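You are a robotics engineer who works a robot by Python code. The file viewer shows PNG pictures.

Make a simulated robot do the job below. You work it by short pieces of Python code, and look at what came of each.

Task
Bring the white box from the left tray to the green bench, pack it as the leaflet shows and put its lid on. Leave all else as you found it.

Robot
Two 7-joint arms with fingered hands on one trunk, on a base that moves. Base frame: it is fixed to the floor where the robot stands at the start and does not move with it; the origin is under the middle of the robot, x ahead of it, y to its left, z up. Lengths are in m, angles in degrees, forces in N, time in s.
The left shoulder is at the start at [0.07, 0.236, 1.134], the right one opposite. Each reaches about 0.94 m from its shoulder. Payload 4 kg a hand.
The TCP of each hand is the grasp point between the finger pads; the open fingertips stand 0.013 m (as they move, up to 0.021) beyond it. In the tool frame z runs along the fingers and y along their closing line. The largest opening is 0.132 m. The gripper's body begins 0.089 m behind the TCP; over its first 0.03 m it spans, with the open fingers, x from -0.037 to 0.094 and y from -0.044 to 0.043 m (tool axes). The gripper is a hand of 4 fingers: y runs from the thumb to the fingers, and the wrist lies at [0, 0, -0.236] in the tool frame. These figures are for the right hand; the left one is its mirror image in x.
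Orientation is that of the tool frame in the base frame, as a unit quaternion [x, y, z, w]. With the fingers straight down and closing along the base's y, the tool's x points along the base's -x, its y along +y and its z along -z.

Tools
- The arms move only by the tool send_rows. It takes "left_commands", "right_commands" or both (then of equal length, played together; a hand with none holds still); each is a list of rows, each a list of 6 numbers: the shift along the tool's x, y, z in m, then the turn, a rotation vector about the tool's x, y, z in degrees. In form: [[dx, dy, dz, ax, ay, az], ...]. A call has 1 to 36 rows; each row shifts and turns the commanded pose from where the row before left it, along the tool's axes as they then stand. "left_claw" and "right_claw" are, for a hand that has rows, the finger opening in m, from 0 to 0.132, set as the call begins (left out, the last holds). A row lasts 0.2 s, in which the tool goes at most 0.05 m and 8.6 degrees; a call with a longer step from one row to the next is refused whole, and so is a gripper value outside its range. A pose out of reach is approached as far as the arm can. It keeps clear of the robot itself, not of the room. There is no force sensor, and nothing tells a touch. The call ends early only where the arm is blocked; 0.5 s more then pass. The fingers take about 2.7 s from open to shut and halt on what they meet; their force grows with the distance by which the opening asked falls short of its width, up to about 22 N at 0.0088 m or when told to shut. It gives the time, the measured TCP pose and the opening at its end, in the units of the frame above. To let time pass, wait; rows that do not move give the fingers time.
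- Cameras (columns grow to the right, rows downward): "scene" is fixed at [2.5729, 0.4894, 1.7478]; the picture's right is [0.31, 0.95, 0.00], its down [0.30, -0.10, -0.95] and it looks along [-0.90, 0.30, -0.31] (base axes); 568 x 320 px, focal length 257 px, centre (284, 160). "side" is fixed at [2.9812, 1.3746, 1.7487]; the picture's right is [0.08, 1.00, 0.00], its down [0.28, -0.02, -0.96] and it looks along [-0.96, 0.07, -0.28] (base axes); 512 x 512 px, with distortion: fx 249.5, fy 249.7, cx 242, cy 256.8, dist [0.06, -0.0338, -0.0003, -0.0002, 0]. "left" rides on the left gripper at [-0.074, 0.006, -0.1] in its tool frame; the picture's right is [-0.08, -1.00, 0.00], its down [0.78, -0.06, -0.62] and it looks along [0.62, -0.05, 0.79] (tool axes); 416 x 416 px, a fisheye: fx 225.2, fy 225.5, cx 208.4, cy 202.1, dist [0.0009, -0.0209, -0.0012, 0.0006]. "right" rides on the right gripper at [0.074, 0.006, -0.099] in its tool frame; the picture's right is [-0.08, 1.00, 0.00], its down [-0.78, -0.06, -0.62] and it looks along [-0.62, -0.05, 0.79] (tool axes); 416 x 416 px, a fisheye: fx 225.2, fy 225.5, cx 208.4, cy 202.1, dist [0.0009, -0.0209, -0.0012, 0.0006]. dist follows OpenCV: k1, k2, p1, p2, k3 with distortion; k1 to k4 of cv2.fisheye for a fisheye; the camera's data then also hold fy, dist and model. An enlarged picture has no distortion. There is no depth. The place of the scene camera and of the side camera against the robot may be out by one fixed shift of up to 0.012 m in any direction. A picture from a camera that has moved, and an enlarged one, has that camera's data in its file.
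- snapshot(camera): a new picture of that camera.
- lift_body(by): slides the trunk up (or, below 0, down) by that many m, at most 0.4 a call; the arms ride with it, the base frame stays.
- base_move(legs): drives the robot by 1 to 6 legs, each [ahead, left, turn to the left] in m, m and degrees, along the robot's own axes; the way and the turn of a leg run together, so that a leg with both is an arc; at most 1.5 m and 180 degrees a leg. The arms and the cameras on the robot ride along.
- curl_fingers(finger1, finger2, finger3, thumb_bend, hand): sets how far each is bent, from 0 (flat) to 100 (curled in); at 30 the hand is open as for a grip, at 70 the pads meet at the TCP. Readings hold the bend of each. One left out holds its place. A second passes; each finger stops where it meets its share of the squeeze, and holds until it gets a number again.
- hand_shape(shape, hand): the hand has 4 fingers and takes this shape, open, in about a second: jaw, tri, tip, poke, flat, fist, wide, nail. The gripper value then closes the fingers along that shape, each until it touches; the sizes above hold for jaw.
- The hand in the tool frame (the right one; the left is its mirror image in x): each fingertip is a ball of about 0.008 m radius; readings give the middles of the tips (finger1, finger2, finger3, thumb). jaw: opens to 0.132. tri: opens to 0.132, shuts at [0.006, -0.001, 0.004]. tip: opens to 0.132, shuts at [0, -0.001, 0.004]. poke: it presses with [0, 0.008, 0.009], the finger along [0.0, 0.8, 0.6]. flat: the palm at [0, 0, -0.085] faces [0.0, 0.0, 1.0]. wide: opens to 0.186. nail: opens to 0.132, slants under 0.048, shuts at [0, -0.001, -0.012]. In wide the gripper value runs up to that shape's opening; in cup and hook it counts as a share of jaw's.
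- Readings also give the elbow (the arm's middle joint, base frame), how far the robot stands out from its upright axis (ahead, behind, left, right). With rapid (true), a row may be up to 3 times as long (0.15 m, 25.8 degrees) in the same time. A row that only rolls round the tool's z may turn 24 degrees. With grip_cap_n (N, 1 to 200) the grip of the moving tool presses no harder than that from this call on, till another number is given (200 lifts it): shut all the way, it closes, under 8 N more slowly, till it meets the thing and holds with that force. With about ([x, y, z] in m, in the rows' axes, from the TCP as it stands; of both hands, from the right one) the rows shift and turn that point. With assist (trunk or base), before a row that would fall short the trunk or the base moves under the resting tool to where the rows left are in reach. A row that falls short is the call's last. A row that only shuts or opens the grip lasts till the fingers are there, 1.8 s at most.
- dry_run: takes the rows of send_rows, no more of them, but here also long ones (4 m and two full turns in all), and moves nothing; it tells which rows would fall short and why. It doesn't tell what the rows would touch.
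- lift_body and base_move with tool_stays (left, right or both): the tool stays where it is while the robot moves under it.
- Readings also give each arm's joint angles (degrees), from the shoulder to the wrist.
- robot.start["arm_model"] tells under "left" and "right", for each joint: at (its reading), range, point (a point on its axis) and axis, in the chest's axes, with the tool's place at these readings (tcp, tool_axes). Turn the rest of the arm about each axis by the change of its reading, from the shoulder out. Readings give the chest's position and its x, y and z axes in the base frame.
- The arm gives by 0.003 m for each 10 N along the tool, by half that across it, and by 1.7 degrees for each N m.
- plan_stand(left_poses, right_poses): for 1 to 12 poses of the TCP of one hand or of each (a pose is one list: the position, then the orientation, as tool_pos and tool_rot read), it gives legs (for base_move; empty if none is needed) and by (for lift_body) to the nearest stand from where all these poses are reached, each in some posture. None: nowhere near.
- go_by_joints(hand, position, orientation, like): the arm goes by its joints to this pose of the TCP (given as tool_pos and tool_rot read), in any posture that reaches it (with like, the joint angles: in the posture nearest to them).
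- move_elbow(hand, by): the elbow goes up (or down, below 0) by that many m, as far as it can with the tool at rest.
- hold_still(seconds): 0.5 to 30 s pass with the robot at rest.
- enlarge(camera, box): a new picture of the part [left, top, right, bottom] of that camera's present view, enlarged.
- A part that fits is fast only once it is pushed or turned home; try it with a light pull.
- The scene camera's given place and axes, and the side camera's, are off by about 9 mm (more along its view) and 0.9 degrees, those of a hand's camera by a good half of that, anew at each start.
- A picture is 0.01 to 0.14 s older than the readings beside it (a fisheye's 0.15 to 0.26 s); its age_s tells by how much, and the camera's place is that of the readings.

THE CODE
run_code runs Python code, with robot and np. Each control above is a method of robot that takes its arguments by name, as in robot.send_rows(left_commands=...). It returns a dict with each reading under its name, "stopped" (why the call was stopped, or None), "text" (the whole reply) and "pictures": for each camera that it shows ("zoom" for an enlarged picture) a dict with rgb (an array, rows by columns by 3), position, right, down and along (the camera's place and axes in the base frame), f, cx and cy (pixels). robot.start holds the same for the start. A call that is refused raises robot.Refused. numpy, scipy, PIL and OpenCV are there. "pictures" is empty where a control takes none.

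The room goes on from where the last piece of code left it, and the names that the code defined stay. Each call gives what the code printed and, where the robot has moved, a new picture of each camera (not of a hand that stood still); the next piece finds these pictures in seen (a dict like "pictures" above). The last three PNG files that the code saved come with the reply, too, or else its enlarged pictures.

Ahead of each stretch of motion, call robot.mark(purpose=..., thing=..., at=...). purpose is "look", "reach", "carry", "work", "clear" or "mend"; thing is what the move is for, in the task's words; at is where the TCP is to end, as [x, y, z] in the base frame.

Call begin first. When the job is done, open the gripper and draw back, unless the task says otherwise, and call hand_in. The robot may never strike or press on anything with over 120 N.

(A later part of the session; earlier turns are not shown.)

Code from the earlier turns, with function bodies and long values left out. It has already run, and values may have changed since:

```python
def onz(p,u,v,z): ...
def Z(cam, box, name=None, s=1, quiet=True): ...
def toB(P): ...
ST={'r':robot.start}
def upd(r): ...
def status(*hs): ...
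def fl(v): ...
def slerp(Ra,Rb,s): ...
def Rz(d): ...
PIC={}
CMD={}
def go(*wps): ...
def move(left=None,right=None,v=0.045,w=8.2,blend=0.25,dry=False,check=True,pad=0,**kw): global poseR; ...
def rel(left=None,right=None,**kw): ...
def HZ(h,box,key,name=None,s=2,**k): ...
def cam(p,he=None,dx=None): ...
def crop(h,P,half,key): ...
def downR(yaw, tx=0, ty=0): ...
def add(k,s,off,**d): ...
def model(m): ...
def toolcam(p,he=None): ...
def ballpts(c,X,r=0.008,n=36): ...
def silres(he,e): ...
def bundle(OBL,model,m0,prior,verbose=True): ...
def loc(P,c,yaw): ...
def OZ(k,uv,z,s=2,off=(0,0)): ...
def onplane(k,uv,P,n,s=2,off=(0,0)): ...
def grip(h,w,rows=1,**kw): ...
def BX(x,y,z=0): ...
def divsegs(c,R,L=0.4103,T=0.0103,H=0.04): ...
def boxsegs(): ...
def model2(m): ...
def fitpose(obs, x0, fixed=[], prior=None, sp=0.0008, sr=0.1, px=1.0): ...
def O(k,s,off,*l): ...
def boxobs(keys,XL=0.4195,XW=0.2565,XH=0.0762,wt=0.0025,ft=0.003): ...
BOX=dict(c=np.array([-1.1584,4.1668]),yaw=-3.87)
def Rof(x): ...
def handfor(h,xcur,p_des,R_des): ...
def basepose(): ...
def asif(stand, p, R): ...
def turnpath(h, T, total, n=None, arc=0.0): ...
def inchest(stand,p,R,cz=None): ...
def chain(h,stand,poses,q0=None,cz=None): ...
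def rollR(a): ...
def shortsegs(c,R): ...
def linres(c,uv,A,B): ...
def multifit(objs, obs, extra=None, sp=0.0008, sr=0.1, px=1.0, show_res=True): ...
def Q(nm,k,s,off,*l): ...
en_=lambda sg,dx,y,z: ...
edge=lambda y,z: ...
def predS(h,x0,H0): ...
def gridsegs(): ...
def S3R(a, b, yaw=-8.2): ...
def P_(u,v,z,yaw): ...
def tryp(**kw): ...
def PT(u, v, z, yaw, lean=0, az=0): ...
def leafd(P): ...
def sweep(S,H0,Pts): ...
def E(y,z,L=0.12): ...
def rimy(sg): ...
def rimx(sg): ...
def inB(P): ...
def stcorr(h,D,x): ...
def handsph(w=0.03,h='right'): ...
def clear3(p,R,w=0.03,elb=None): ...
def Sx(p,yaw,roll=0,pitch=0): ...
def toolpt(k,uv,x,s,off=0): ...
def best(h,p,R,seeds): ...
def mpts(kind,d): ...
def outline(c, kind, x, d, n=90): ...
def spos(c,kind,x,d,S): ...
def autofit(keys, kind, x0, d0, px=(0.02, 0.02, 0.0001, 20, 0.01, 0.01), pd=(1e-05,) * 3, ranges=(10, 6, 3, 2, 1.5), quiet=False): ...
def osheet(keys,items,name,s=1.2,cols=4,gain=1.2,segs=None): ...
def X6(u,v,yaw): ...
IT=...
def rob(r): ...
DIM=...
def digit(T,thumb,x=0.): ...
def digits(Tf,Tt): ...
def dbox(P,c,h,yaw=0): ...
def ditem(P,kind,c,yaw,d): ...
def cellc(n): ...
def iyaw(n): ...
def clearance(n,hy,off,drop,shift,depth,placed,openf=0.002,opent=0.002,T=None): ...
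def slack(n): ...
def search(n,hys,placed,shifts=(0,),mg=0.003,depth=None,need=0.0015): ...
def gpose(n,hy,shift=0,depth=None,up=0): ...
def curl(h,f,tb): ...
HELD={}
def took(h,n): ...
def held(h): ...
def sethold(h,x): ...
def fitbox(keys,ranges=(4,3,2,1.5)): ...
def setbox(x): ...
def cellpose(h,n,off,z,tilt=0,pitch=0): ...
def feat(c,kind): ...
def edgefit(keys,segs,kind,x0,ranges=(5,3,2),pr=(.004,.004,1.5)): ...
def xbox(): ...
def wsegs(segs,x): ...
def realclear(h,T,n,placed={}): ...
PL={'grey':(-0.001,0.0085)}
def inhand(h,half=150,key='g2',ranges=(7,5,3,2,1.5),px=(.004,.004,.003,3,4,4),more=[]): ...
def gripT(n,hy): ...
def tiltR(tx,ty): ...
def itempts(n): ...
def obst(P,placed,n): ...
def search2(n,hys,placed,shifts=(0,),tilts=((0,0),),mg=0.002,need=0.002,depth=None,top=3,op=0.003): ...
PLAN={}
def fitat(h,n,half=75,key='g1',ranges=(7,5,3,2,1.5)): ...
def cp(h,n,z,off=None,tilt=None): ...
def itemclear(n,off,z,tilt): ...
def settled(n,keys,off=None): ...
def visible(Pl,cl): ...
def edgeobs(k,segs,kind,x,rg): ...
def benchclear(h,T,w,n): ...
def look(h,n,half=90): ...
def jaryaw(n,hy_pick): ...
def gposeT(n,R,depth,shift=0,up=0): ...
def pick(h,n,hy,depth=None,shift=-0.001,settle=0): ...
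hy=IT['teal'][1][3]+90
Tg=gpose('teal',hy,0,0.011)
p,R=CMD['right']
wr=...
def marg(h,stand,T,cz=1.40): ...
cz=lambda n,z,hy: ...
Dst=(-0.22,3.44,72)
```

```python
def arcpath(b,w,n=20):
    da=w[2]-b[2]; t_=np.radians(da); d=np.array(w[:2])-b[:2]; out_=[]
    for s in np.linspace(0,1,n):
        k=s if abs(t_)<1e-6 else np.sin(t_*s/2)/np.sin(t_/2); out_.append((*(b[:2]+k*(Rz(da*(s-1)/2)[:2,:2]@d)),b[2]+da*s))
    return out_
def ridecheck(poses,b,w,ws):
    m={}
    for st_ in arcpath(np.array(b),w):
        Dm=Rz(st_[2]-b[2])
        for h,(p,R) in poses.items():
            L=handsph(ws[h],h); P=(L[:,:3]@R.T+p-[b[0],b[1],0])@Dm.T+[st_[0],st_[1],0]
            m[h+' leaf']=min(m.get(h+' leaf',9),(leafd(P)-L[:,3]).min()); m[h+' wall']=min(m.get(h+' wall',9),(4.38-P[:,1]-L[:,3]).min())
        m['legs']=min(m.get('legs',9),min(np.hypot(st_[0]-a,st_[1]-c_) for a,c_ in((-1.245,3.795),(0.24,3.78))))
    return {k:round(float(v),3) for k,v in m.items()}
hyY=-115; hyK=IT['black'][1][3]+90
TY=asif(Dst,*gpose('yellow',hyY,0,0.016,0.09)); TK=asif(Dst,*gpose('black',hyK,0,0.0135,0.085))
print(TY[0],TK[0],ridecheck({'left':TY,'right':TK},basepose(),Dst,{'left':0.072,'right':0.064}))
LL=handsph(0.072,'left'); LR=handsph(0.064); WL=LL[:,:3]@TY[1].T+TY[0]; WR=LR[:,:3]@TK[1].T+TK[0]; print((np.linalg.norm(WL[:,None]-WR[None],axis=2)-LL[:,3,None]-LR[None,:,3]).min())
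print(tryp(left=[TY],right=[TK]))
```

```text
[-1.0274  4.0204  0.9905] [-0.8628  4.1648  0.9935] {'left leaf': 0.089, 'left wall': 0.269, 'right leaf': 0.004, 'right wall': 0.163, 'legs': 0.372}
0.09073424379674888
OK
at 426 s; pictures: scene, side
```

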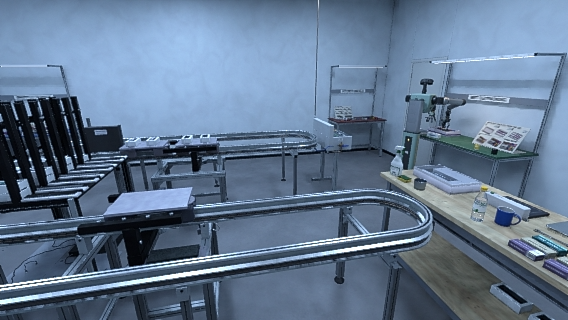

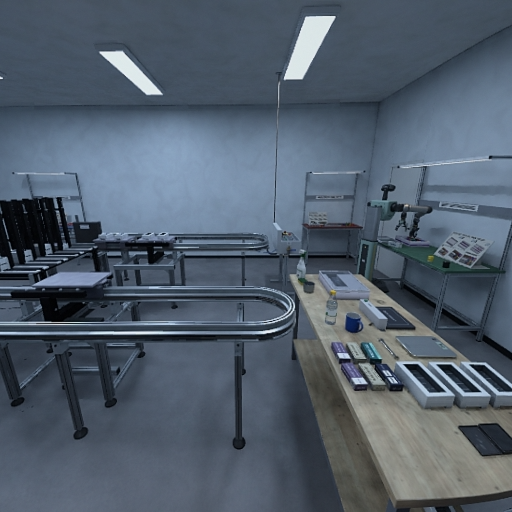

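```python
via=(-0.70,3.46,92); b=basepose()
def moved(T,b,w): Dm=Rz(w[2]-b[2]); return (Dm@(T[0]-[b[0],b[1],0])+[w[0],w[1],0],Dm@T[1])
ws={'left':0.072,'right':0.064}
c1=ridecheck({'left':TY,'right':TK},b,via,ws); c2=ridecheck({'left':moved(TY,b,via),'right':moved(TK,b,via)},via,Dst,ws); print(c1,c2)
assert min(c1['right leaf'],c2['right leaf'])>0.05
robot.mark(purpose='reach',thing='yellow jar and black deodorant',at=fl(toB(gpose('black',hyK,0,0.0135)[0])))
p,R=CMD['right']; pl_,Rl=CMD['left']
move(left=[(pl_*0.7+0.3*TY[0]+[0,0,0.005],slerp(Rl,TY[1],0.3)),TY],right=[(p+[0.012,0,0.025],R),TK],left_claw=0.072,right_claw=0.064)
go(via,Dst); status()
fitat('left','yellow',80,key='g1'); fitat('right','black',80,key='g3'); HZ('left',None,'g0')
osheet(['g1','g3','g0'],[IT['yellow'],IT['black']],'a.png',1.5)
```

```text
{'left leaf': 0.349, 'left wall': 0.285, 'right leaf': 0.171, 'right wall': 0.163, 'legs': 0.372} {'left leaf': 0.166, 'left wall': 0.419, 'right leaf': 0.109, 'right wall': 0.356, 'legs': 0.572}
left 8 rows, off [-0.3 -0.9  1.1] mm 0.24 deg w 0.0717
right 8 rows, off [ 0.7 -0.3  0.9] mm 0.4 deg w 0.0633
legs [[-0.19487, -0.18598, -18.65], [0.04724, -0.48055, -20.0]]
t 433.6 base(room) [-0.219   3.4448] 72.25 chest z 1.4035
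left [-0.0541  3.829   0.9895] y [-0.4219 -0.9066  0.0014] z [ 0.0016 -0.0023 -1.    ] w 0.0717 bend [48.0, 48.0, 48.0, 48.0] 
    q [92.5, 2.8, -110.7, 101.3, -69.2, -1.8, 0.6] elb [-0.3052  3.9131  1.4081]
right [0.1651 3.841  0.9959] y [-0.6583  0.7527  0.0007] z [ 0.0029  0.0034 -1.    ] w 0.0634 bend [51.0, 51.0, 51.0, 51.0] 
    q [91.8, 46.1, -109.9, 106.2, -71.6, -4.4, 90.5] elb [0.3239 3.6207 1.403 ]
jar [-0.053   3.8266  0.8515  3.6442 -0.0008 -0.0009] dims [0.0515 0.0515 0.0605] n [90] med res mm 0.22
yellow moved by mm [-2.7  1.8] 0.0
oval [ 0.1664  3.8367  0.8515 42.4935  0.0005  0.0011] dims [0.0588 0.0425 0.066 ] n [74] med res mm 0.06
black moved by mm [-2.1  1.9] 1.3
at 434 s; pictures: scene, right, left, side, a.png
```

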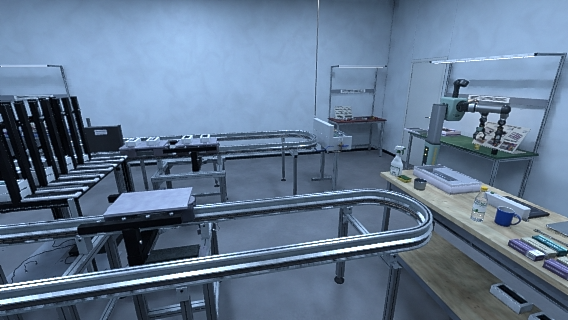

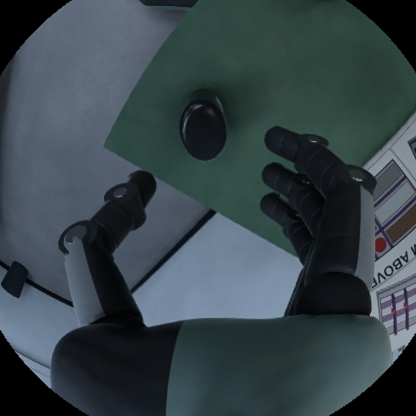

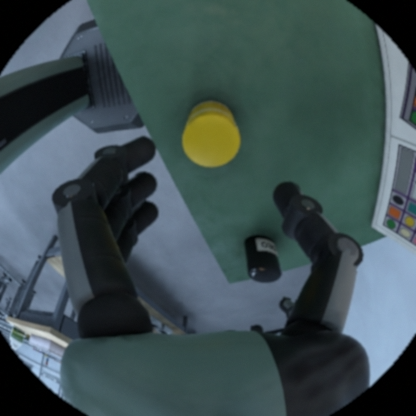

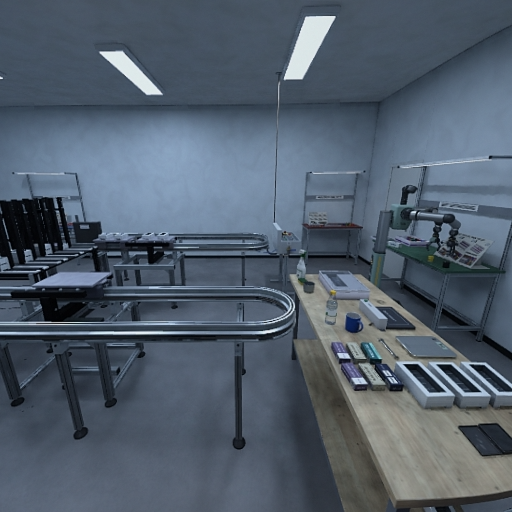

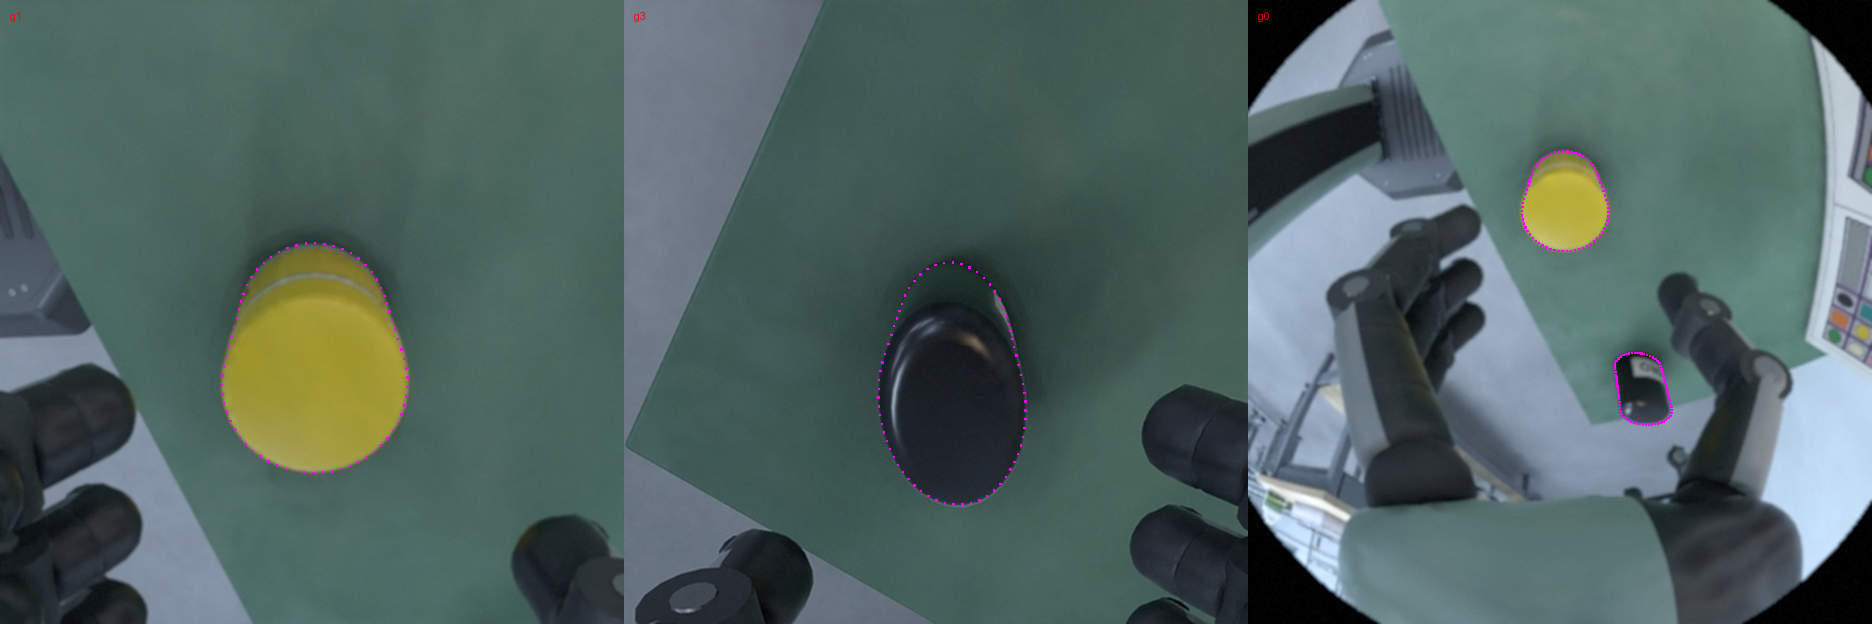

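```python
PIC['sd6']=Z('side',[450,245,476,271])
PLAN['yellow']=search2('yellow',[-90,-60,-120,-75,-105],PL,depth=0.016,top=3); PLAN['black']=search2('black',[180],PL,depth=0.0155,top=1)
jaryaw('yellow',hyY); hyK=IT['black'][1][3]+90
A=gpose('yellow',hyY,-0.002,0.016); B=gpose('black',hyK,-0.001,0.0155)
move(left=[(A[0]+[0,0,0.035],A[1]),A],right=[(B[0]+[0,0,0.035],B[1]),B],v=0.03)
r=upd(robot.send_rows(left_commands=[[0.]*6],right_commands=[[0.]*6],left_claw=0.0,right_claw=0.0,grip_cap_n=200))
r=upd(robot.send_rows(left_commands=[[0.]*6]*2,right_commands=[[0.]*6]*2)); print(r['left_grip_width'],r['right_grip_width'],r['left_bend'],r['right_bend'])
took('left','yellow'); HELD['left']['goal']=86; took('right','black'); HELD['right']['goal']=266
robot.mark(purpose='carry',thing='yellow jar and black deodorant',at=fl(toB(cp('right','black',0.008)[0])))
rel(left=[0,0,0.105],right=[0,0,0.105],v=0.035,pad=1)
xa=inhand('left',90,'g1',(5,3,2,1.5),(.003,.003,.002,0.01,4,4)); xb=inhand('right',90,'g3',(5,3,2,1.5),(.003,.003,.002,4,4,4))
osheet(['g1','g3','sd6'],[('jar',xa,DIM['jar']),('oval',xb,DIM['oval'])],'a.png',1.25)
```

```text
yellow 0.0055 {'hy': -60, 'shift': 0, 'tilt': (0, 0), 'off': [0.0, 0.0], 'drop': 0.007, 'lz': -0.0, 'near': 'div', 'm': 0.003}
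yellow 0.0055 {'hy': -120, 'shift': 0, 'tilt': (0, 0), 'off': [0.0, 0.0], 'drop': 0.007, 'lz': -0.0, 'near': 'div', 'm': 0.003}
yellow 0.0058 {'hy': -75, 'shift': 0, 'tilt': (0, 0), 'off': [0.0, 0.0], 'drop': 0.007, 'lz': -0.0, 'near': 'div', 'm': 0.0025}
black 0.0039 {'hy': 180, 'shift': 0, 'tilt': (0, 0), 'off': [-0.0019, 0.0], 'drop': 0.005, 'lz': -0.0, 'near': 'orange', 'm': 0.0024}
left 5 rows, off [ 0.4 -0.3  0.6] mm 0.12 deg w 0.0717
right 5 rows, off [ 1.4  0.4 -0.9] mm 0.28 deg w 0.0634
0.0388 0.0327 [64.0, 56.0, 62.0, 55.0] [63.0, 59.0, 63.0, 58.0]
left 6 rows, off [1.1 0.4 0.6] mm 0.09 deg w 0.0386
right 6 rows, off [ 1.1 -1.8 -1.8] mm 0.21 deg w 0.0319
jar [-0.0511  3.8254  0.9575 35.0079 -0.1096 -0.5509] dims [0.0515 0.0515 0.0605] n [79] med res mm 0.06
shift mm [ 1.4 -1.4  0.8] [ 0.  -0.1 -0.5] [64.0, 57.0, 62.0, 55.0] 
tips in item [[-0.029, 0.0105, 0.0442], [-0.0272, -0.0151, 0.0438], [-0.0076, -0.0305, 0.0424], [0.0268, 0.0165, 0.0461]]
oval [ 0.1663  3.8347  0.9569 41.7578  0.6416 -0.6454] dims [0.0588 0.0425 0.066 ] n [73] med res mm 0.12
shift mm [-0.5 -1.3  1.1] [-0.7  0.6 -0.7] [64.0, 59.0, 63.0, 58.0] 
tips in item [[-0.0222, 0.0186, 0.0477], [0.001, 0.0251, 0.0471], [0.0239, 0.0191, 0.0462], [0.0015, -0.0302, 0.049]]
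at 441 s; pictures: scene, right, left, side, a.png
```

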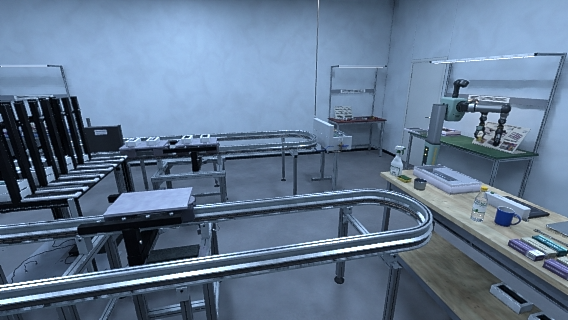

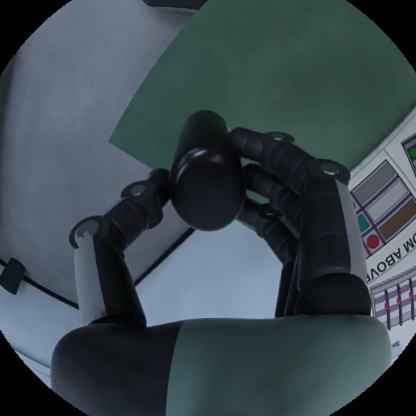

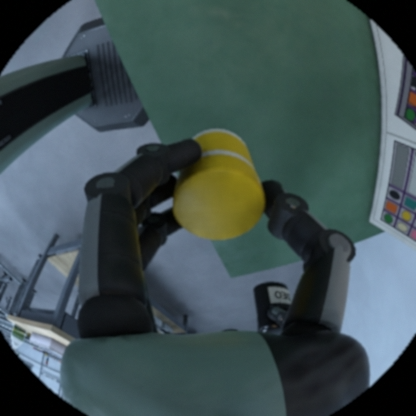

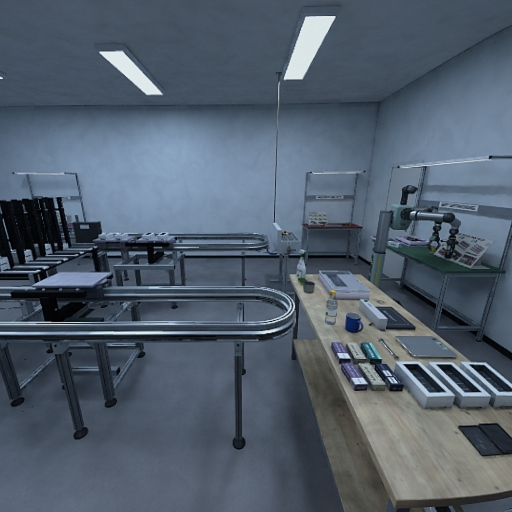

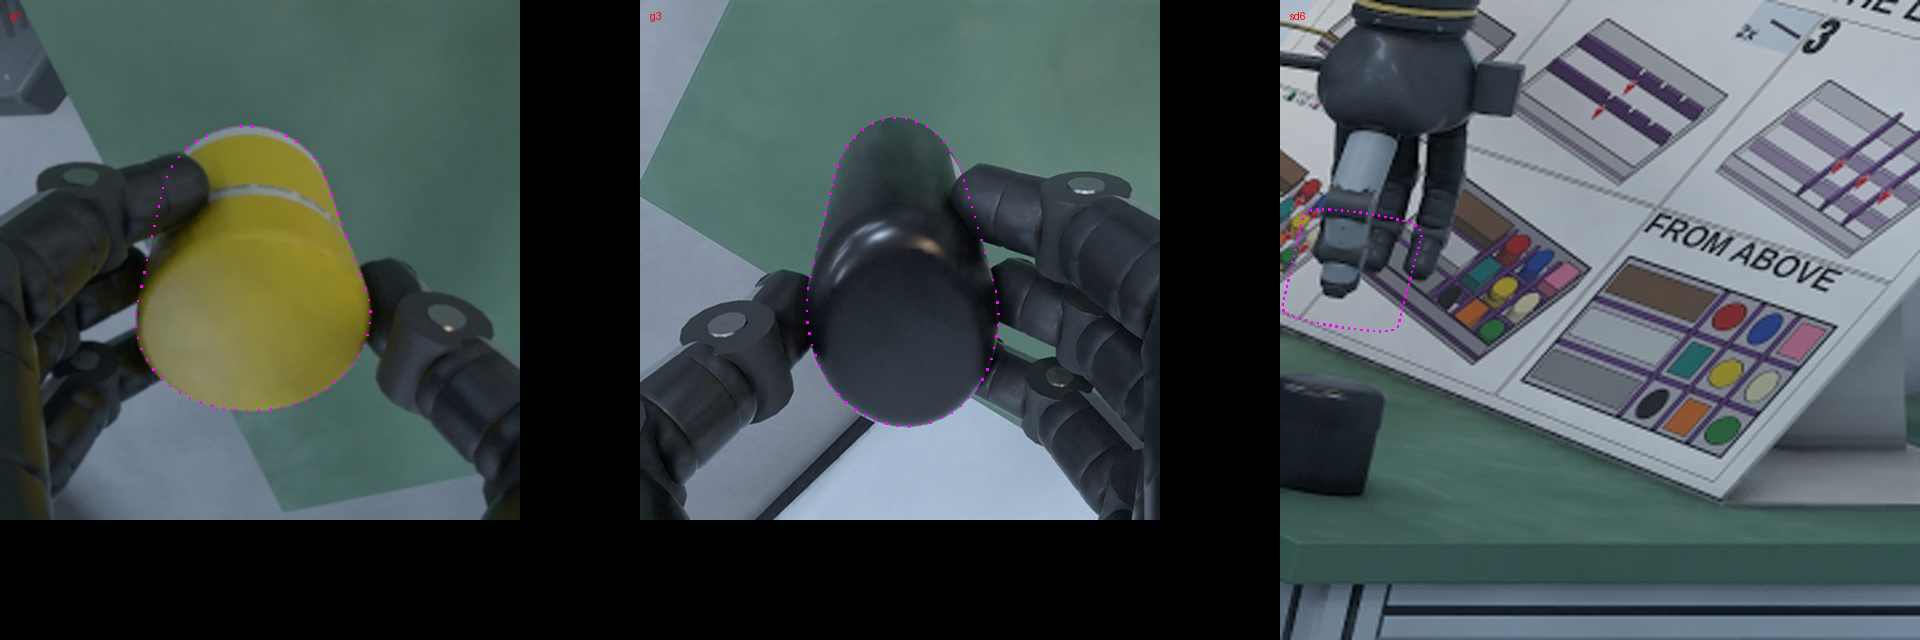

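```python
sethold('left',xa); sethold('right',xb); F=(-0.84,3.56,93); b=basepose(); ws={'left':0.04,'right':0.035}
c1=ridecheck(dict(CMD),b,F,ws); print(c1); assert min(c1['right leaf'],c1['left leaf'])>0.05
go(F); status()
p,R=CMD['left']; wl=[cp('left','yellow',0.102),cp('left','yellow',0.075)]
LR=handsph(0.035); WR=LR[:,:3]@CMD['right'][1].T+CMD['right'][0]; LL=handsph(0.04,'left'); WL=LL[:,:3]@wl[1][1].T+wl[1][0]; gap=(np.linalg.norm(WL[:,None]-WR[None],axis=2)-LL[:,3,None]-LR[None,:,3]).min(); print('hands gap',gap)
print(tryp(left=wl+[cp('left','yellow',0.008)]))
robot.mark(purpose='carry',thing='yellow jar',at=fl(toB(cp('left','yellow',0.01)[0])))
move(left=wl,pad=2)
xq=look('left','yellow')
for z in(0.015,0.010,0.007): print(z,realclear('left',cp('left','yellow',z),'yellow',PL))
```

```text
{'left leaf': 0.147, 'left wall': 0.338, 'right leaf': 0.069, 'right wall': 0.262, 'legs': 0.468}
legs [[0.03474, 0.63421, 20.75]]
t 444.2 base(room) [-0.8352  3.5605] 93.05 chest z 1.4003
left [-0.8119  3.9726  1.0049] y [-0.0708 -0.9975 -0.002 ] z [-0.     0.002 -1.   ] w 0.0386 bend [64.0, 57.0, 62.0, 55.0] 
    q [93.8, 3.1, -108.9, 103.1, -70.8, -0.7, 2.1] elb [-1.084   3.9671  1.4141]
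right [-0.6114  4.0612  1.0087] y [-0.892   0.4521  0.0037] z [-0.0044 -0.0006 -1.    ] w 0.0319 bend [64.0, 59.0, 63.0, 58.0] 
    q [94.1, 46.9, -109.7, 108.0, -73.2, -2.5, 90.3] elb [-0.3861  3.912   1.411 ]
hands gap 0.14209608774696544
OK
left 9 rows, off [-1.7 -2.3 -0.3] mm 0.33 deg w 0.0388
jar [-0.8603  4.1673  0.9267 86.2833 -3.0643 -2.8621] dims [0.0515 0.0515 0.0605] n [79] med res mm 0.2
shift mm [2.2 2.7 0.4] [ 0.  -3.  -2.8] [64.0, 57.0, 62.0, 55.0] 
tips in item [[-0.0308, 0.011, 0.0457], [-0.029, -0.0146, 0.044], [-0.0094, -0.0298, 0.0409], [0.025, 0.0171, 0.0449]]
rim rel. BOX mm [ 1.  -1.6] yaw -0.27 n [23, 53, 19, 33] sd [0.31 0.45 0.2 ]
item in box [0.0002 0.0036 0.0722] 90.3 [-3.1 -2.9]
0.015 {'div': 6.4, 'cream': 8.1, 'orange': 9.5, 'blue': 19.3}
0.01 {'div': 1.4, 'cream': 6.7, 'orange': 6.8, 'blue': 17.9}
0.007 {'div': -1.6, 'cream': 6.1, 'orange': 5.8, 'blue': 17.1}
at 447 s; pictures: scene, right, left, side, a.png
```

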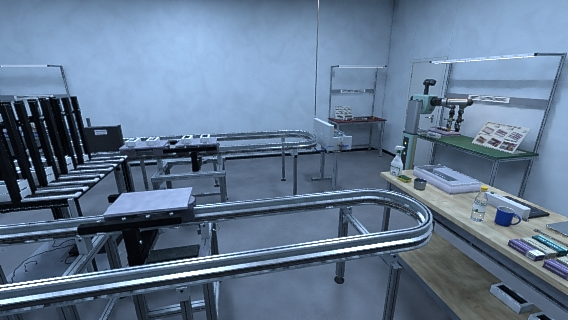

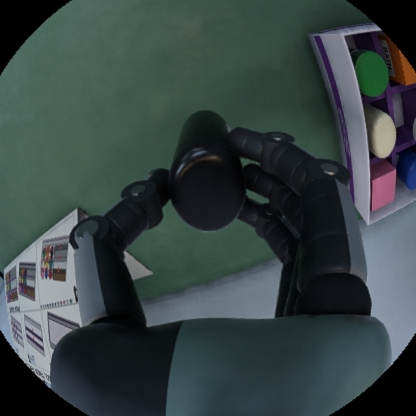

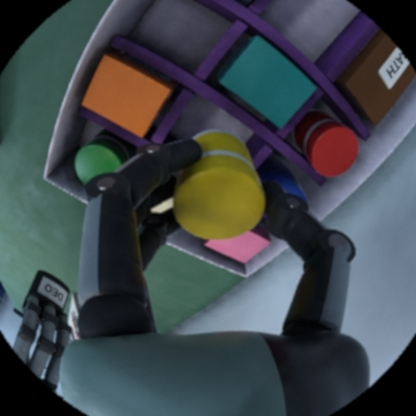

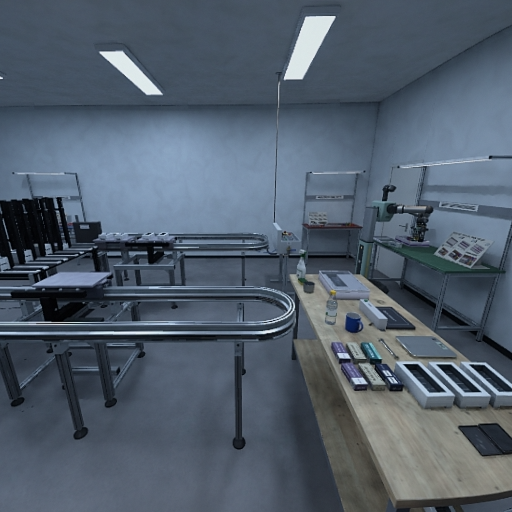

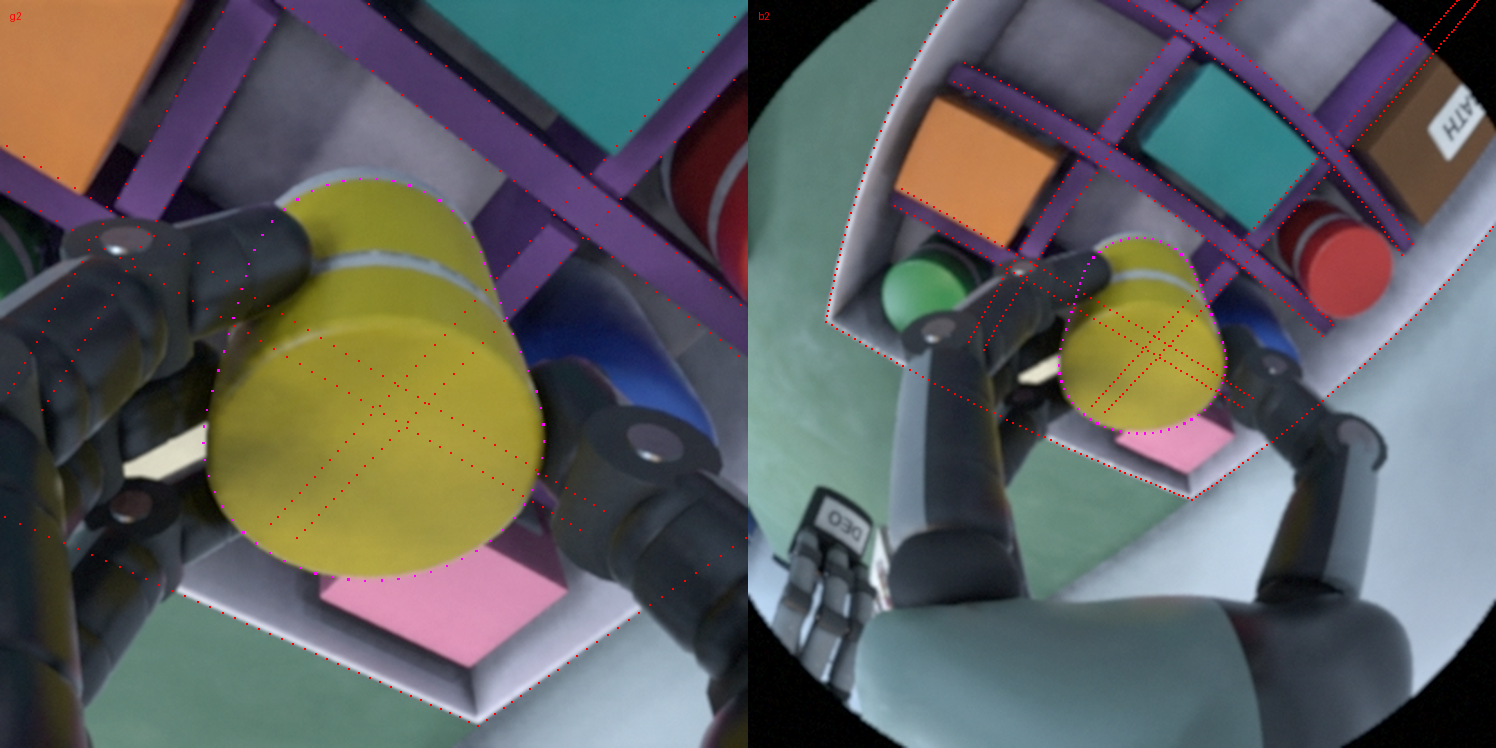

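```python
xg=held('left'); xg[:3]-=[0.0022,0.0027,0.0004]; xg[4:]=0; sethold('left',xg); setbox(xq); PLAN['yellow']['off']=[0.0,0.0]
print(realclear('left',cp('left','yellow',0.0105),'yellow',PL))
move(left=[cp('left','yellow',0.048),cp('left','yellow',0.0105)],v=[0.018,0.012])
robot.mark(purpose='clear',thing='yellow jar',at=fl(toB(CMD['left'][0]+[0,0,0.06])))
curl('left',[60,55,59],51); PL['yellow']=(0,0)
rel(left=[0,0,0.055],v=0.03); HZ('left',None,'b0')
hy=IT['shampoo'][1][3]-90; Tg=gpose('shampoo',hy,0,0.011); p,R=CMD['left']
wl=[(p+[0.008,-0.04,0.03],R),(np.array([-0.815,3.96,0.99]),downR(-72)),(Tg[0]+[0,0,0.06],Tg[1])]
print(tryp(left=wl+[Tg]))
robot.mark(purpose='reach',thing='shampoo carton',at=fl(toB(Tg[0])))
move(left=wl,left_claw=0.076,pad=2); status(); fitat('left','shampoo',140)
osheet(['b0','g1'],[IT['shampoo'],settled('yellow',0)],'a.png',1.7)
```

```text
{'div': 3.2, 'cream': 8.1, 'orange': 5.8, 'blue': 19.0}
left 6 rows, off [-0.8  0.5  0.8] mm 0.3 deg w 0.0388
449.7 left w 0.0536 [60.0, 55.0, 59.0, 51.0] [[-0.0232, 0.0235, 0.0057], [0.0006, 0.0321, 0.0056], [0.023, 0.026, 0.0061], [0.0001, -0.0415, 0.003]] None
left 3 rows, off [-0.6  0.1  0. ] mm 0.14 deg w 0.0541
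OK
left 11 rows, off [-1.4  0.4 -0.6] mm 0.23 deg w 0.0756
t 453.8 base(room) [-0.8354  3.5605] 93.05 chest z 1.4003
left [-0.7889  3.8333  0.9634] y [ 0.2527 -0.9675 -0.0003] z [-0.0039 -0.0007 -1.    ] w 0.0756 bend [47.0, 47.0, 47.0, 47.0] 
    q [89.1, -8.2, -113.6, 116.2, -69.4, -11.0, 44.4] elb [-1.0134  3.9596  1.3819]
right [-0.6126  4.0615  1.0091] y [-0.892   0.4521  0.0027] z [-0.0028  0.0005 -1.    ] w 0.0319 bend [64.0, 59.0, 63.0, 58.0] 
    q [94.2, 46.8, -109.7, 107.9, -73.2, -2.4, 90.2] elb [-0.3838  3.9136  1.4076]
box [-0.7877  3.8346  0.8515 13.974  -0.0011 -0.0003] dims [0.1865 0.0547 0.059 ] n [90] med res mm 0.39
shampoo moved by mm [-0.2  1.7] -0.6
at 454 s; pictures: scene, left, side, a.png
```

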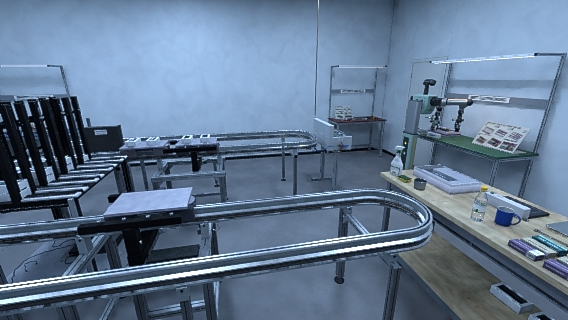

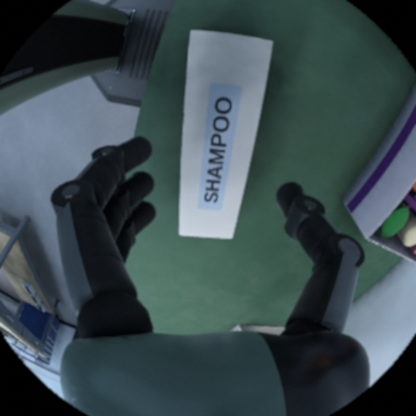

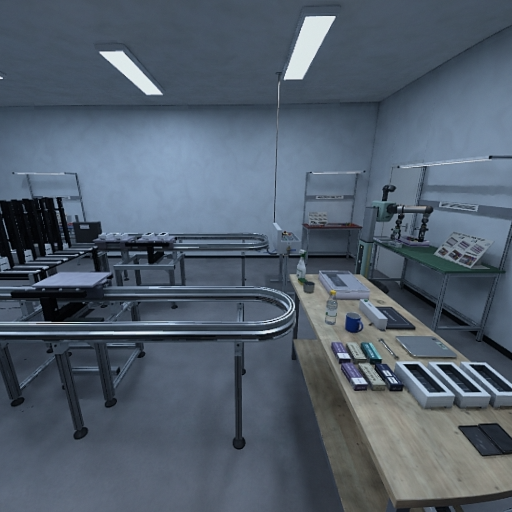

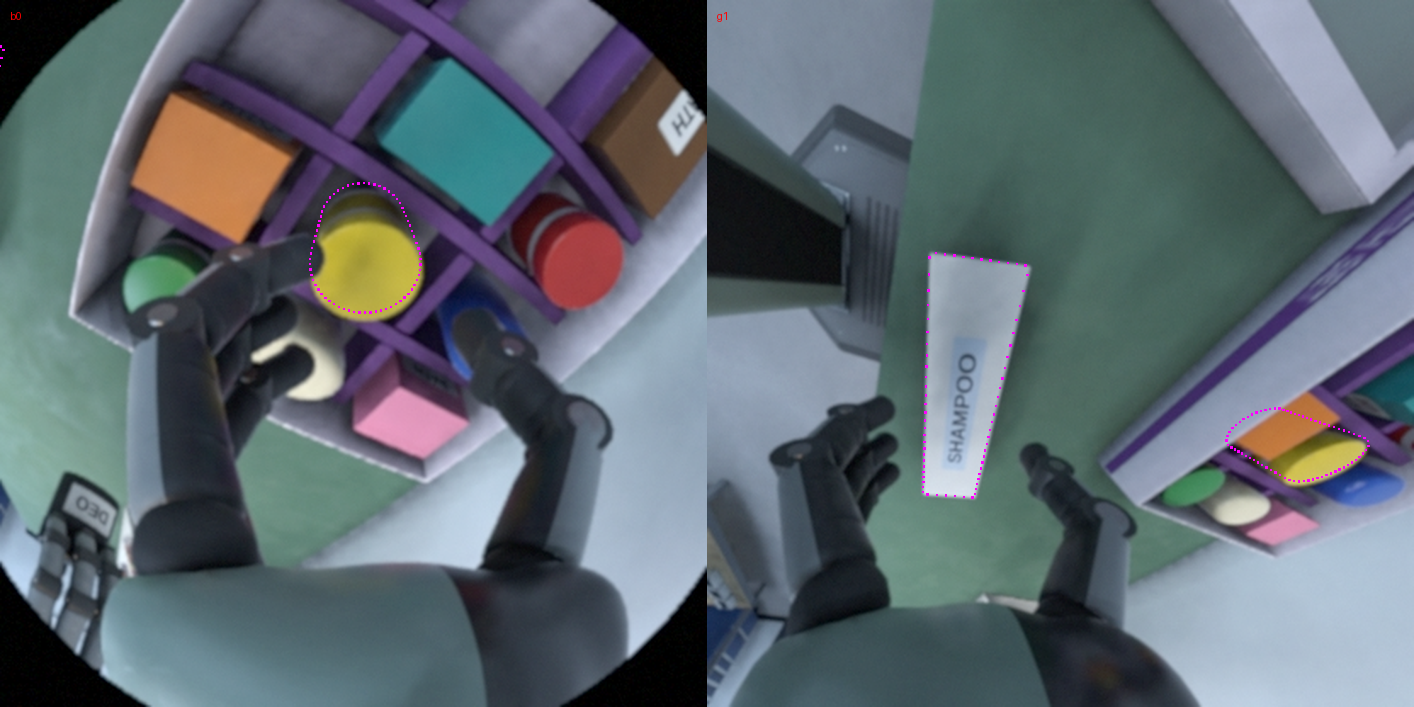

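```python
PLAN['shampoo']=dict(hy=-90,tilt=(0,0),off=[0.0,0.0],drop=0.007,lz=0)
pick('left','shampoo',IT['shampoo'][1][3]-90,depth=0.011,settle=1); HELD['left']['goal']=-4
robot.mark(purpose='carry',thing='shampoo carton',at=fl(toB(cp('left','shampoo',0.01)[0])))
p,R=CMD['left']
wl=[(p+[0,0.003,0.04],R),(p+[-0.03,0.05,0.10],R),cp('left','shampoo',0.102),cp('left','shampoo',0.082)]
print(tryp(left=wl+[cp('left','shampoo',0.008)]))
move(left=wl,pad=2)
xq=look('left','shampoo',150)
crop('left',BX(-0.12,0.08,0.05),100,'g3'); crop('left',BX(-0.12,-0.08,0.05),100,'g4')
osheet(['g3','g4'],[settled('brown',0,PL['brown']),settled('grey',0,PL['grey'])],'b.png',1.5)
for z in(0.015,0.010,0.007): print(z,realclear('left',cp('left','shampoo',z),'shampoo',PL))
```

```text
left 4 rows, off [-0.  -0.3 -1.5] mm 0.14 deg w 0.0756
left w 0.0509 [55.0, 55.0, 55.0, 54.0] [[-0.0226, 0.033, 0.0058], [0.0, 0.0324, 0.0053], [0.0232, 0.033, 0.0051], [0.0, -0.0356, 0.0025]]
OK
left 15 rows, off [-1.3 -1.6 -0.1] mm 0.16 deg w 0.0504
box [-1.0729  4.1774  0.934  -3.965  -0.3691  0.6885] dims [0.1865 0.0547 0.059 ] n [90] med res mm 0.02
shift mm [ 0.1 -0.4  0.6] [ 0.1 -0.4  0.7] [55.0, 55.0, 55.0, 55.0] 
tips in item [[-0.0231, -0.0339, 0.0461], [-0.0005, -0.0333, 0.0464], [0.0227, -0.034, 0.0464], [-0.0004, 0.0347, 0.0482]]
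rim rel. BOX mm [-1.2  2.5] yaw 0.16 n [79, 78, 63, 13, 59] sd [0.25 0.37 0.14]
item in box [ 0.0006 -0.0035  0.0795] -0.1 [-0.4  0.7]
0.015 {'div': 9.4, 'grey': 6.8, 'brown': 9.5}
0.01 {'div': 4.5, 'grey': 4.2, 'brown': 8.0}
0.007 {'div': 1.6, 'grey': 2.2, 'brown': 7.1}
at 460 s; pictures: scene, left, side, a.png, b.png
```

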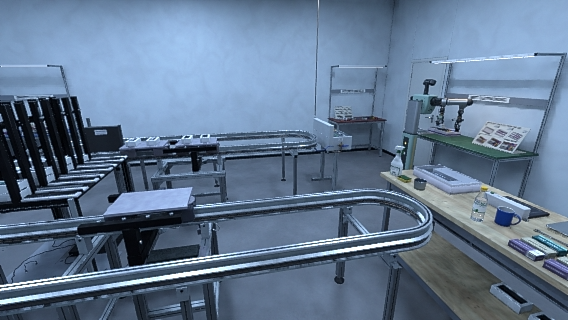

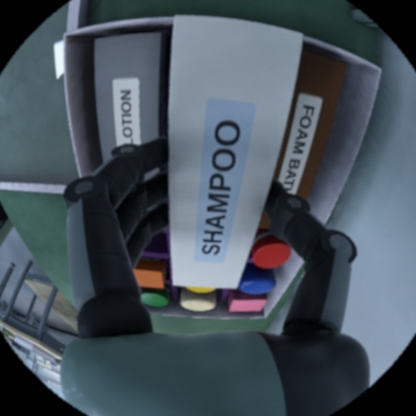

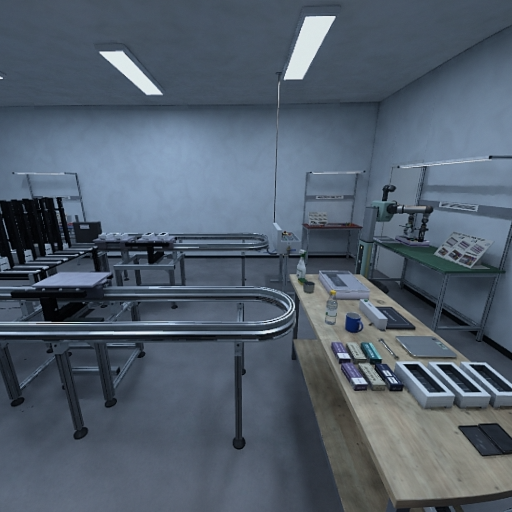

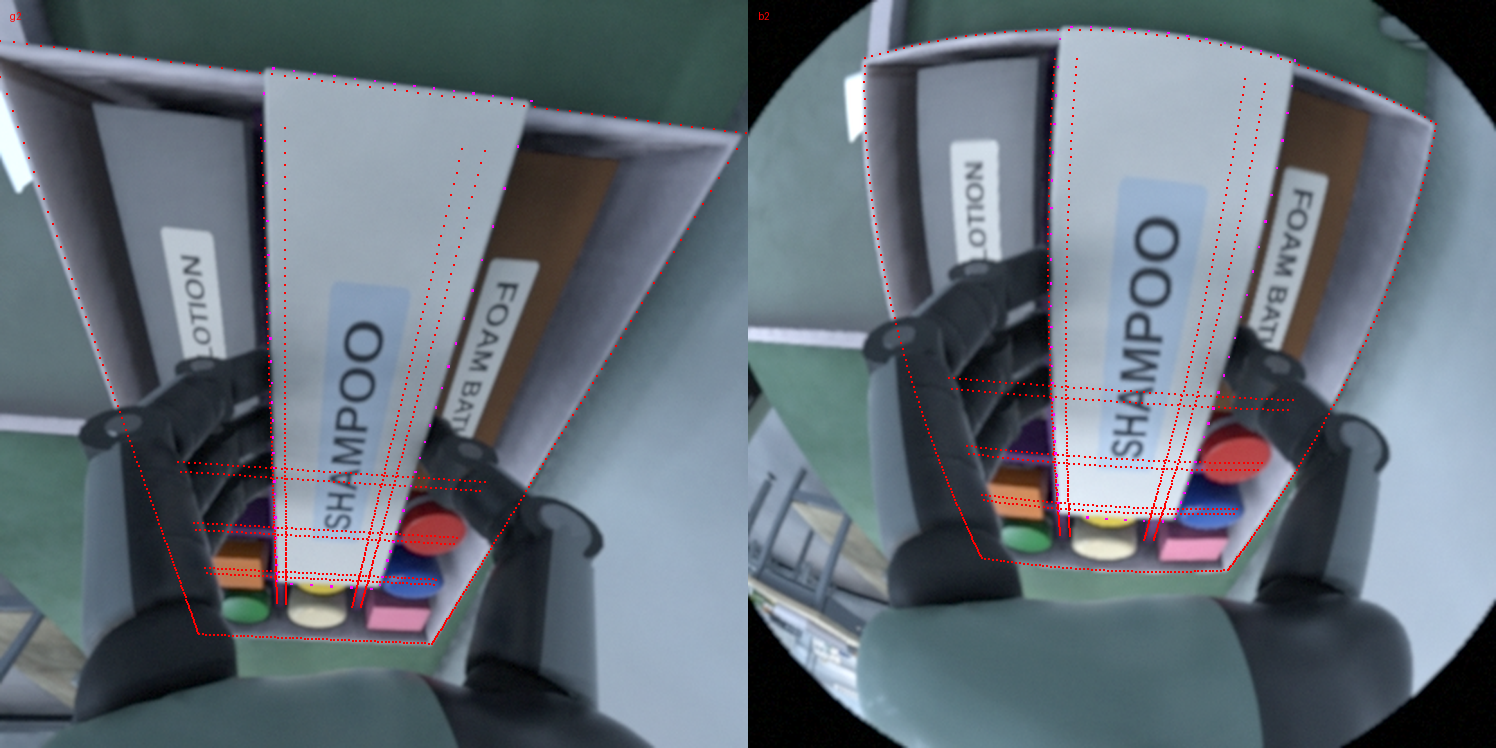

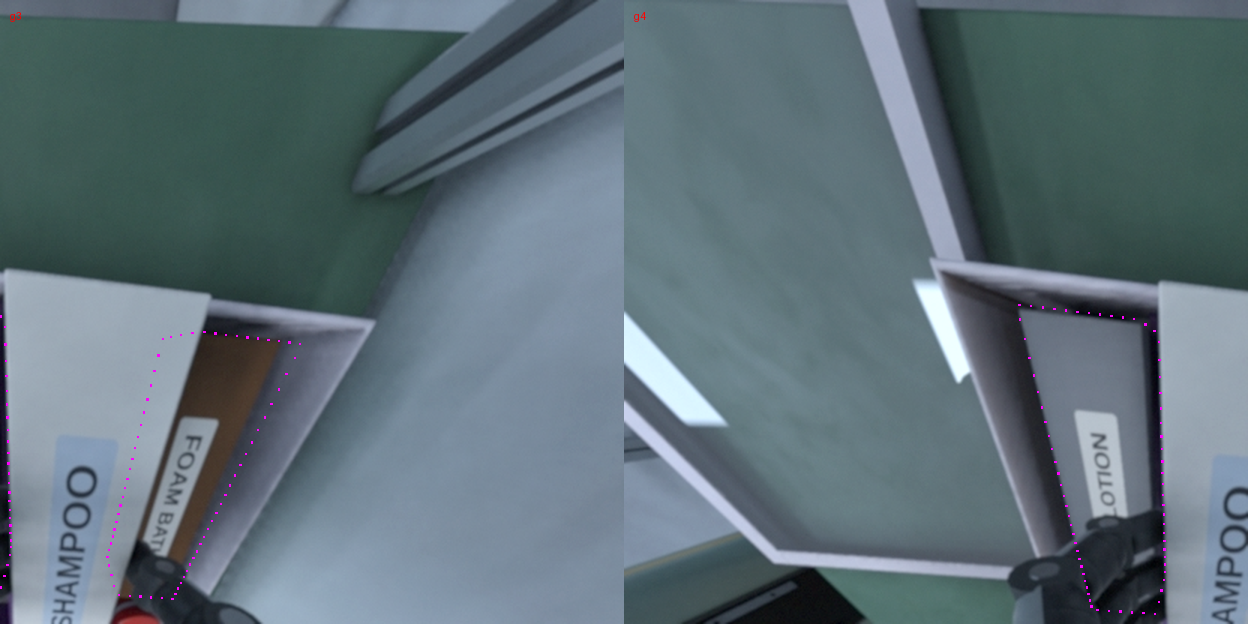

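```python
print(status())
print(xq, xbox())
print(PL); print(PLAN); print(HELD)
```

```text
t 460.1 base(room) [-0.8354  3.5605] 93.05 chest z 1.3992
left [-1.0738  4.176   0.9852] y [-0.0708 -0.9975  0.0022] z [-0.002 -0.002 -1.   ] w 0.0504 bend [55.0, 55.0, 55.0, 55.0] 
    q [97.3, 21.8, -125.6, 71.9, -60.3, 16.0, -44.9] elb [-1.196  3.943  1.427]
right [-0.613   4.0612  1.0095] y [-0.892   0.4521  0.0027] z [-0.0028  0.0005 -1.    ] w 0.0325 bend [64.0, 60.0, 63.0, 58.0] 
    q [94.5, 47.0, -110.1, 108.2, -72.9, -2.4, 90.4] elb [-0.3866  3.9151  1.4089]
None
[-0.9664  4.1737  0.8515 -3.8766  0.      0.    ] [-0.9655  4.1711  0.8515 -4.0367  0.      0.    ]
{'grey': (-0.001, 0.0085), 'brown': (-0.001, -0.004), 'pink': (-0.002, -0.003), 'cream': (0, 0), 'green': (-0.001, 0.008), 'orange': (-0.003, 0.0), 'red': (0.003, 0.001), 'blue': (0.001, -0.002), 'teal': (-0.002, -0.001), 'yellow': (0, 0)}
{'green': {'hy': -120, 'tilt': (-10, -5), 'off': [0.0, 0.0054], 'drop': 0.003, 'lz': 0.0049}, 'pink': {'hy': 0, 'tilt': (0, -13), 'off': [0.0, 0.0], 'drop': 0.007, 'lz': 0.005}, 'cream': {'hy': 0, 'shift': 0, 'tilt': (0, -14), 'off': [0.0, 0.0], 'drop': 0.003, 'lz': 0.005, 'near': 'div', 'm': 0.002}, 'orange': {'hy': 180, 'shift': 0, 'tilt': (0, 0), 'off': [-0.003, 0.0], 'drop': 0.001, 'lz': -0.0, 'near': 'div', 'm': 0.0032}, 'blue': {'hy': 180, 'shift': 0, 'tilt': (0, 0), 'off': [0.001, -0.002], 'drop': 0.005, 'lz': -0.0, 'near': 'red', 'm': 0.0021}, 'red': {'hy': 180, 'tilt': (0, 0), 'off': [0.002, -0.002], 'drop': 0.008, 'lz': 0}, 'teal': {'hy': 180, 'shift': 0, 'tilt': (0, 0), 'off': [-0.002, -0.001], 'drop': 0.001, 'lz': -0.0, 'near': 'div', 'm': 0.003}, 'yellow': {'hy': -60, 'shift': 0, 'tilt': (0, 0), 'off': [0.0, 0.0], 'drop': 0.007, 'lz': -0.0, 'near': 'div', 'm': 0.003},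 'black': {'hy': 180, 'shift': 0, 'tilt': (0, 0), 'off': [-0.0019, 0.0], 'drop': 0.005, 'lz': -0.0, 'near': 'orange', 'm': 0.0024}, 'shampoo': {'hy': -90, 'tilt': (0, 0), 'off': [0.0, 0.0], 'drop': 0.007, 'lz': 0}}
{'right': {'n': 'black', 'H': (array([0.1662, 3.8364, 1.01  ]), array([[-0.7387, -0.6741, -0.0014],
       [-0.6741,  0.7387, -0.0001],
       [ 0.0011,  0.0009, -1.    ]])), 'x': array([ 0.1663,  3.8347,  0.9569, 41.7578,  0.6416, -0.6454]), 'goal': 266}, 'left': {'n': 'shampoo', 'H': (array([-1.0726,  4.1765,  0.9855]), array([[ 0.9975, -0.0702, -0.0009],
       [-0.0702, -0.9975, -0.0005],
       [-0.0008,  0.0005, -1.    ]])), 'x': array([-1.0729,  4.1774,  0.934 , -3.965 , -0.3691,  0.6885]), 'goal': -4}}
at 460 s; pictures: none, as the robot has not moved
```

```python
setbox(xq); PL['brown']=(-0.001,-0.010)
print(IT['shampoo'],IT['black'],IT['grey'],IT['brown'])
for z in [0.06,0.04,0.025,0.015,0.010,0.006,0.003]:
    T=cp('left','shampoo',z); print(z,T[0].round(4),realclear('left',T,'shampoo',PL))
print(CMD['left'][0])
HZ('left',None,'a'); Z('side',[150,150,400,400])
from PIL import Image
Image.fromarray(PIC['a']['rgb']).save('a.png')
```

```text
['box', array([-0.7877,  3.8346,  0.8515, 13.974 , -0.0011, -0.0003]), array([0.1865, 0.0547, 0.059 ])] ['oval', array([ 0.1664,  3.8367,  0.8515, 42.4935,  0.0005,  0.0011]), array([0.0588, 0.0425, 0.066 ])] ['box', array([ -0.8014,   4.1522,   0.8515, -21.4578,   0.0011,  -0.0001]), array([0.1865, 0.0547, 0.059 ])] ['box', array([ -0.4718,   4.1478,   0.8515, 106.3233,   0.0005,  -0.0008]), array([0.1865, 0.0547, 0.059 ])]
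0.06 [-1.0726  4.1806  0.9631] {}
0.04 [-1.0726  4.1806  0.9431] {'brown': 19.0}
0.025 [-1.0726  4.1806  0.9281] {'div': 19.3, 'grey': 12.4, 'brown': 7.7}
0.015 [-1.0726  4.1806  0.9181] {'div': 9.4, 'grey': 6.8, 'brown': 3.8}
0.01 [-1.0726  4.1806  0.9131] {'div': 4.5, 'grey': 4.2, 'brown': 2.3}
0.006 [-1.0726  4.1806  0.9091] {'div': 0.6, 'grey': 1.7, 'brown': 1.2}
0.003 [-1.0726  4.1806  0.9061] {'div': -2.2, 'grey': 0.4, 'brown': 0.1}
[-1.0726  4.1765  0.9855]
at 460 s; pictures: a.png
```

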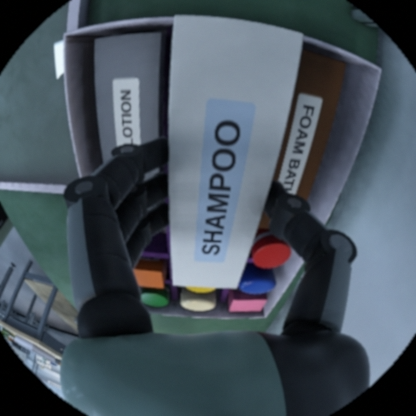

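```python
T=cp('left','shampoo',0.010)
robot.mark(purpose='carry',thing='shampoo',at=fl(toB(T[0])))
move(left=[cp('left','shampoo',0.066),cp('left','shampoo',0.045)],v=[0.012,0.012])
xq=look('left','shampoo'); print(xq,xbox())
```

```text
left 5 rows, off [ 0.4  1.7 -0.8] mm 0.18 deg w 0.0504
box [-1.0731  4.1815  0.896  -3.9005  0.0466 -0.2179] dims [0.1865 0.0547 0.059 ] n [50] med res mm 0.03
shift mm [-0.   0.  -0.3] [-0.   0.1 -0.2] [55.0, 55.0, 55.0, 55.0] 
tips in item [[-0.0218, -0.0323, 0.0459], [0.0008, -0.0318, 0.0463], [0.024, -0.0324, 0.0464], [0.001, 0.0363, 0.0485]]
rim rel. BOX mm [-1.4 -1.5] yaw 0.07 n [45, 15, 15] sd [0.35 0.77 0.26]
item in box [0.0016 0.0022 0.0415] -0.1 [ 0.  -0.2]
[-0.968   4.1723  0.8515 -3.8029  0.      0.    ] [-0.9664  4.1737  0.8515 -3.8766  0.      0.    ]
at 462 s; pictures: scene, left, side, a.png
```

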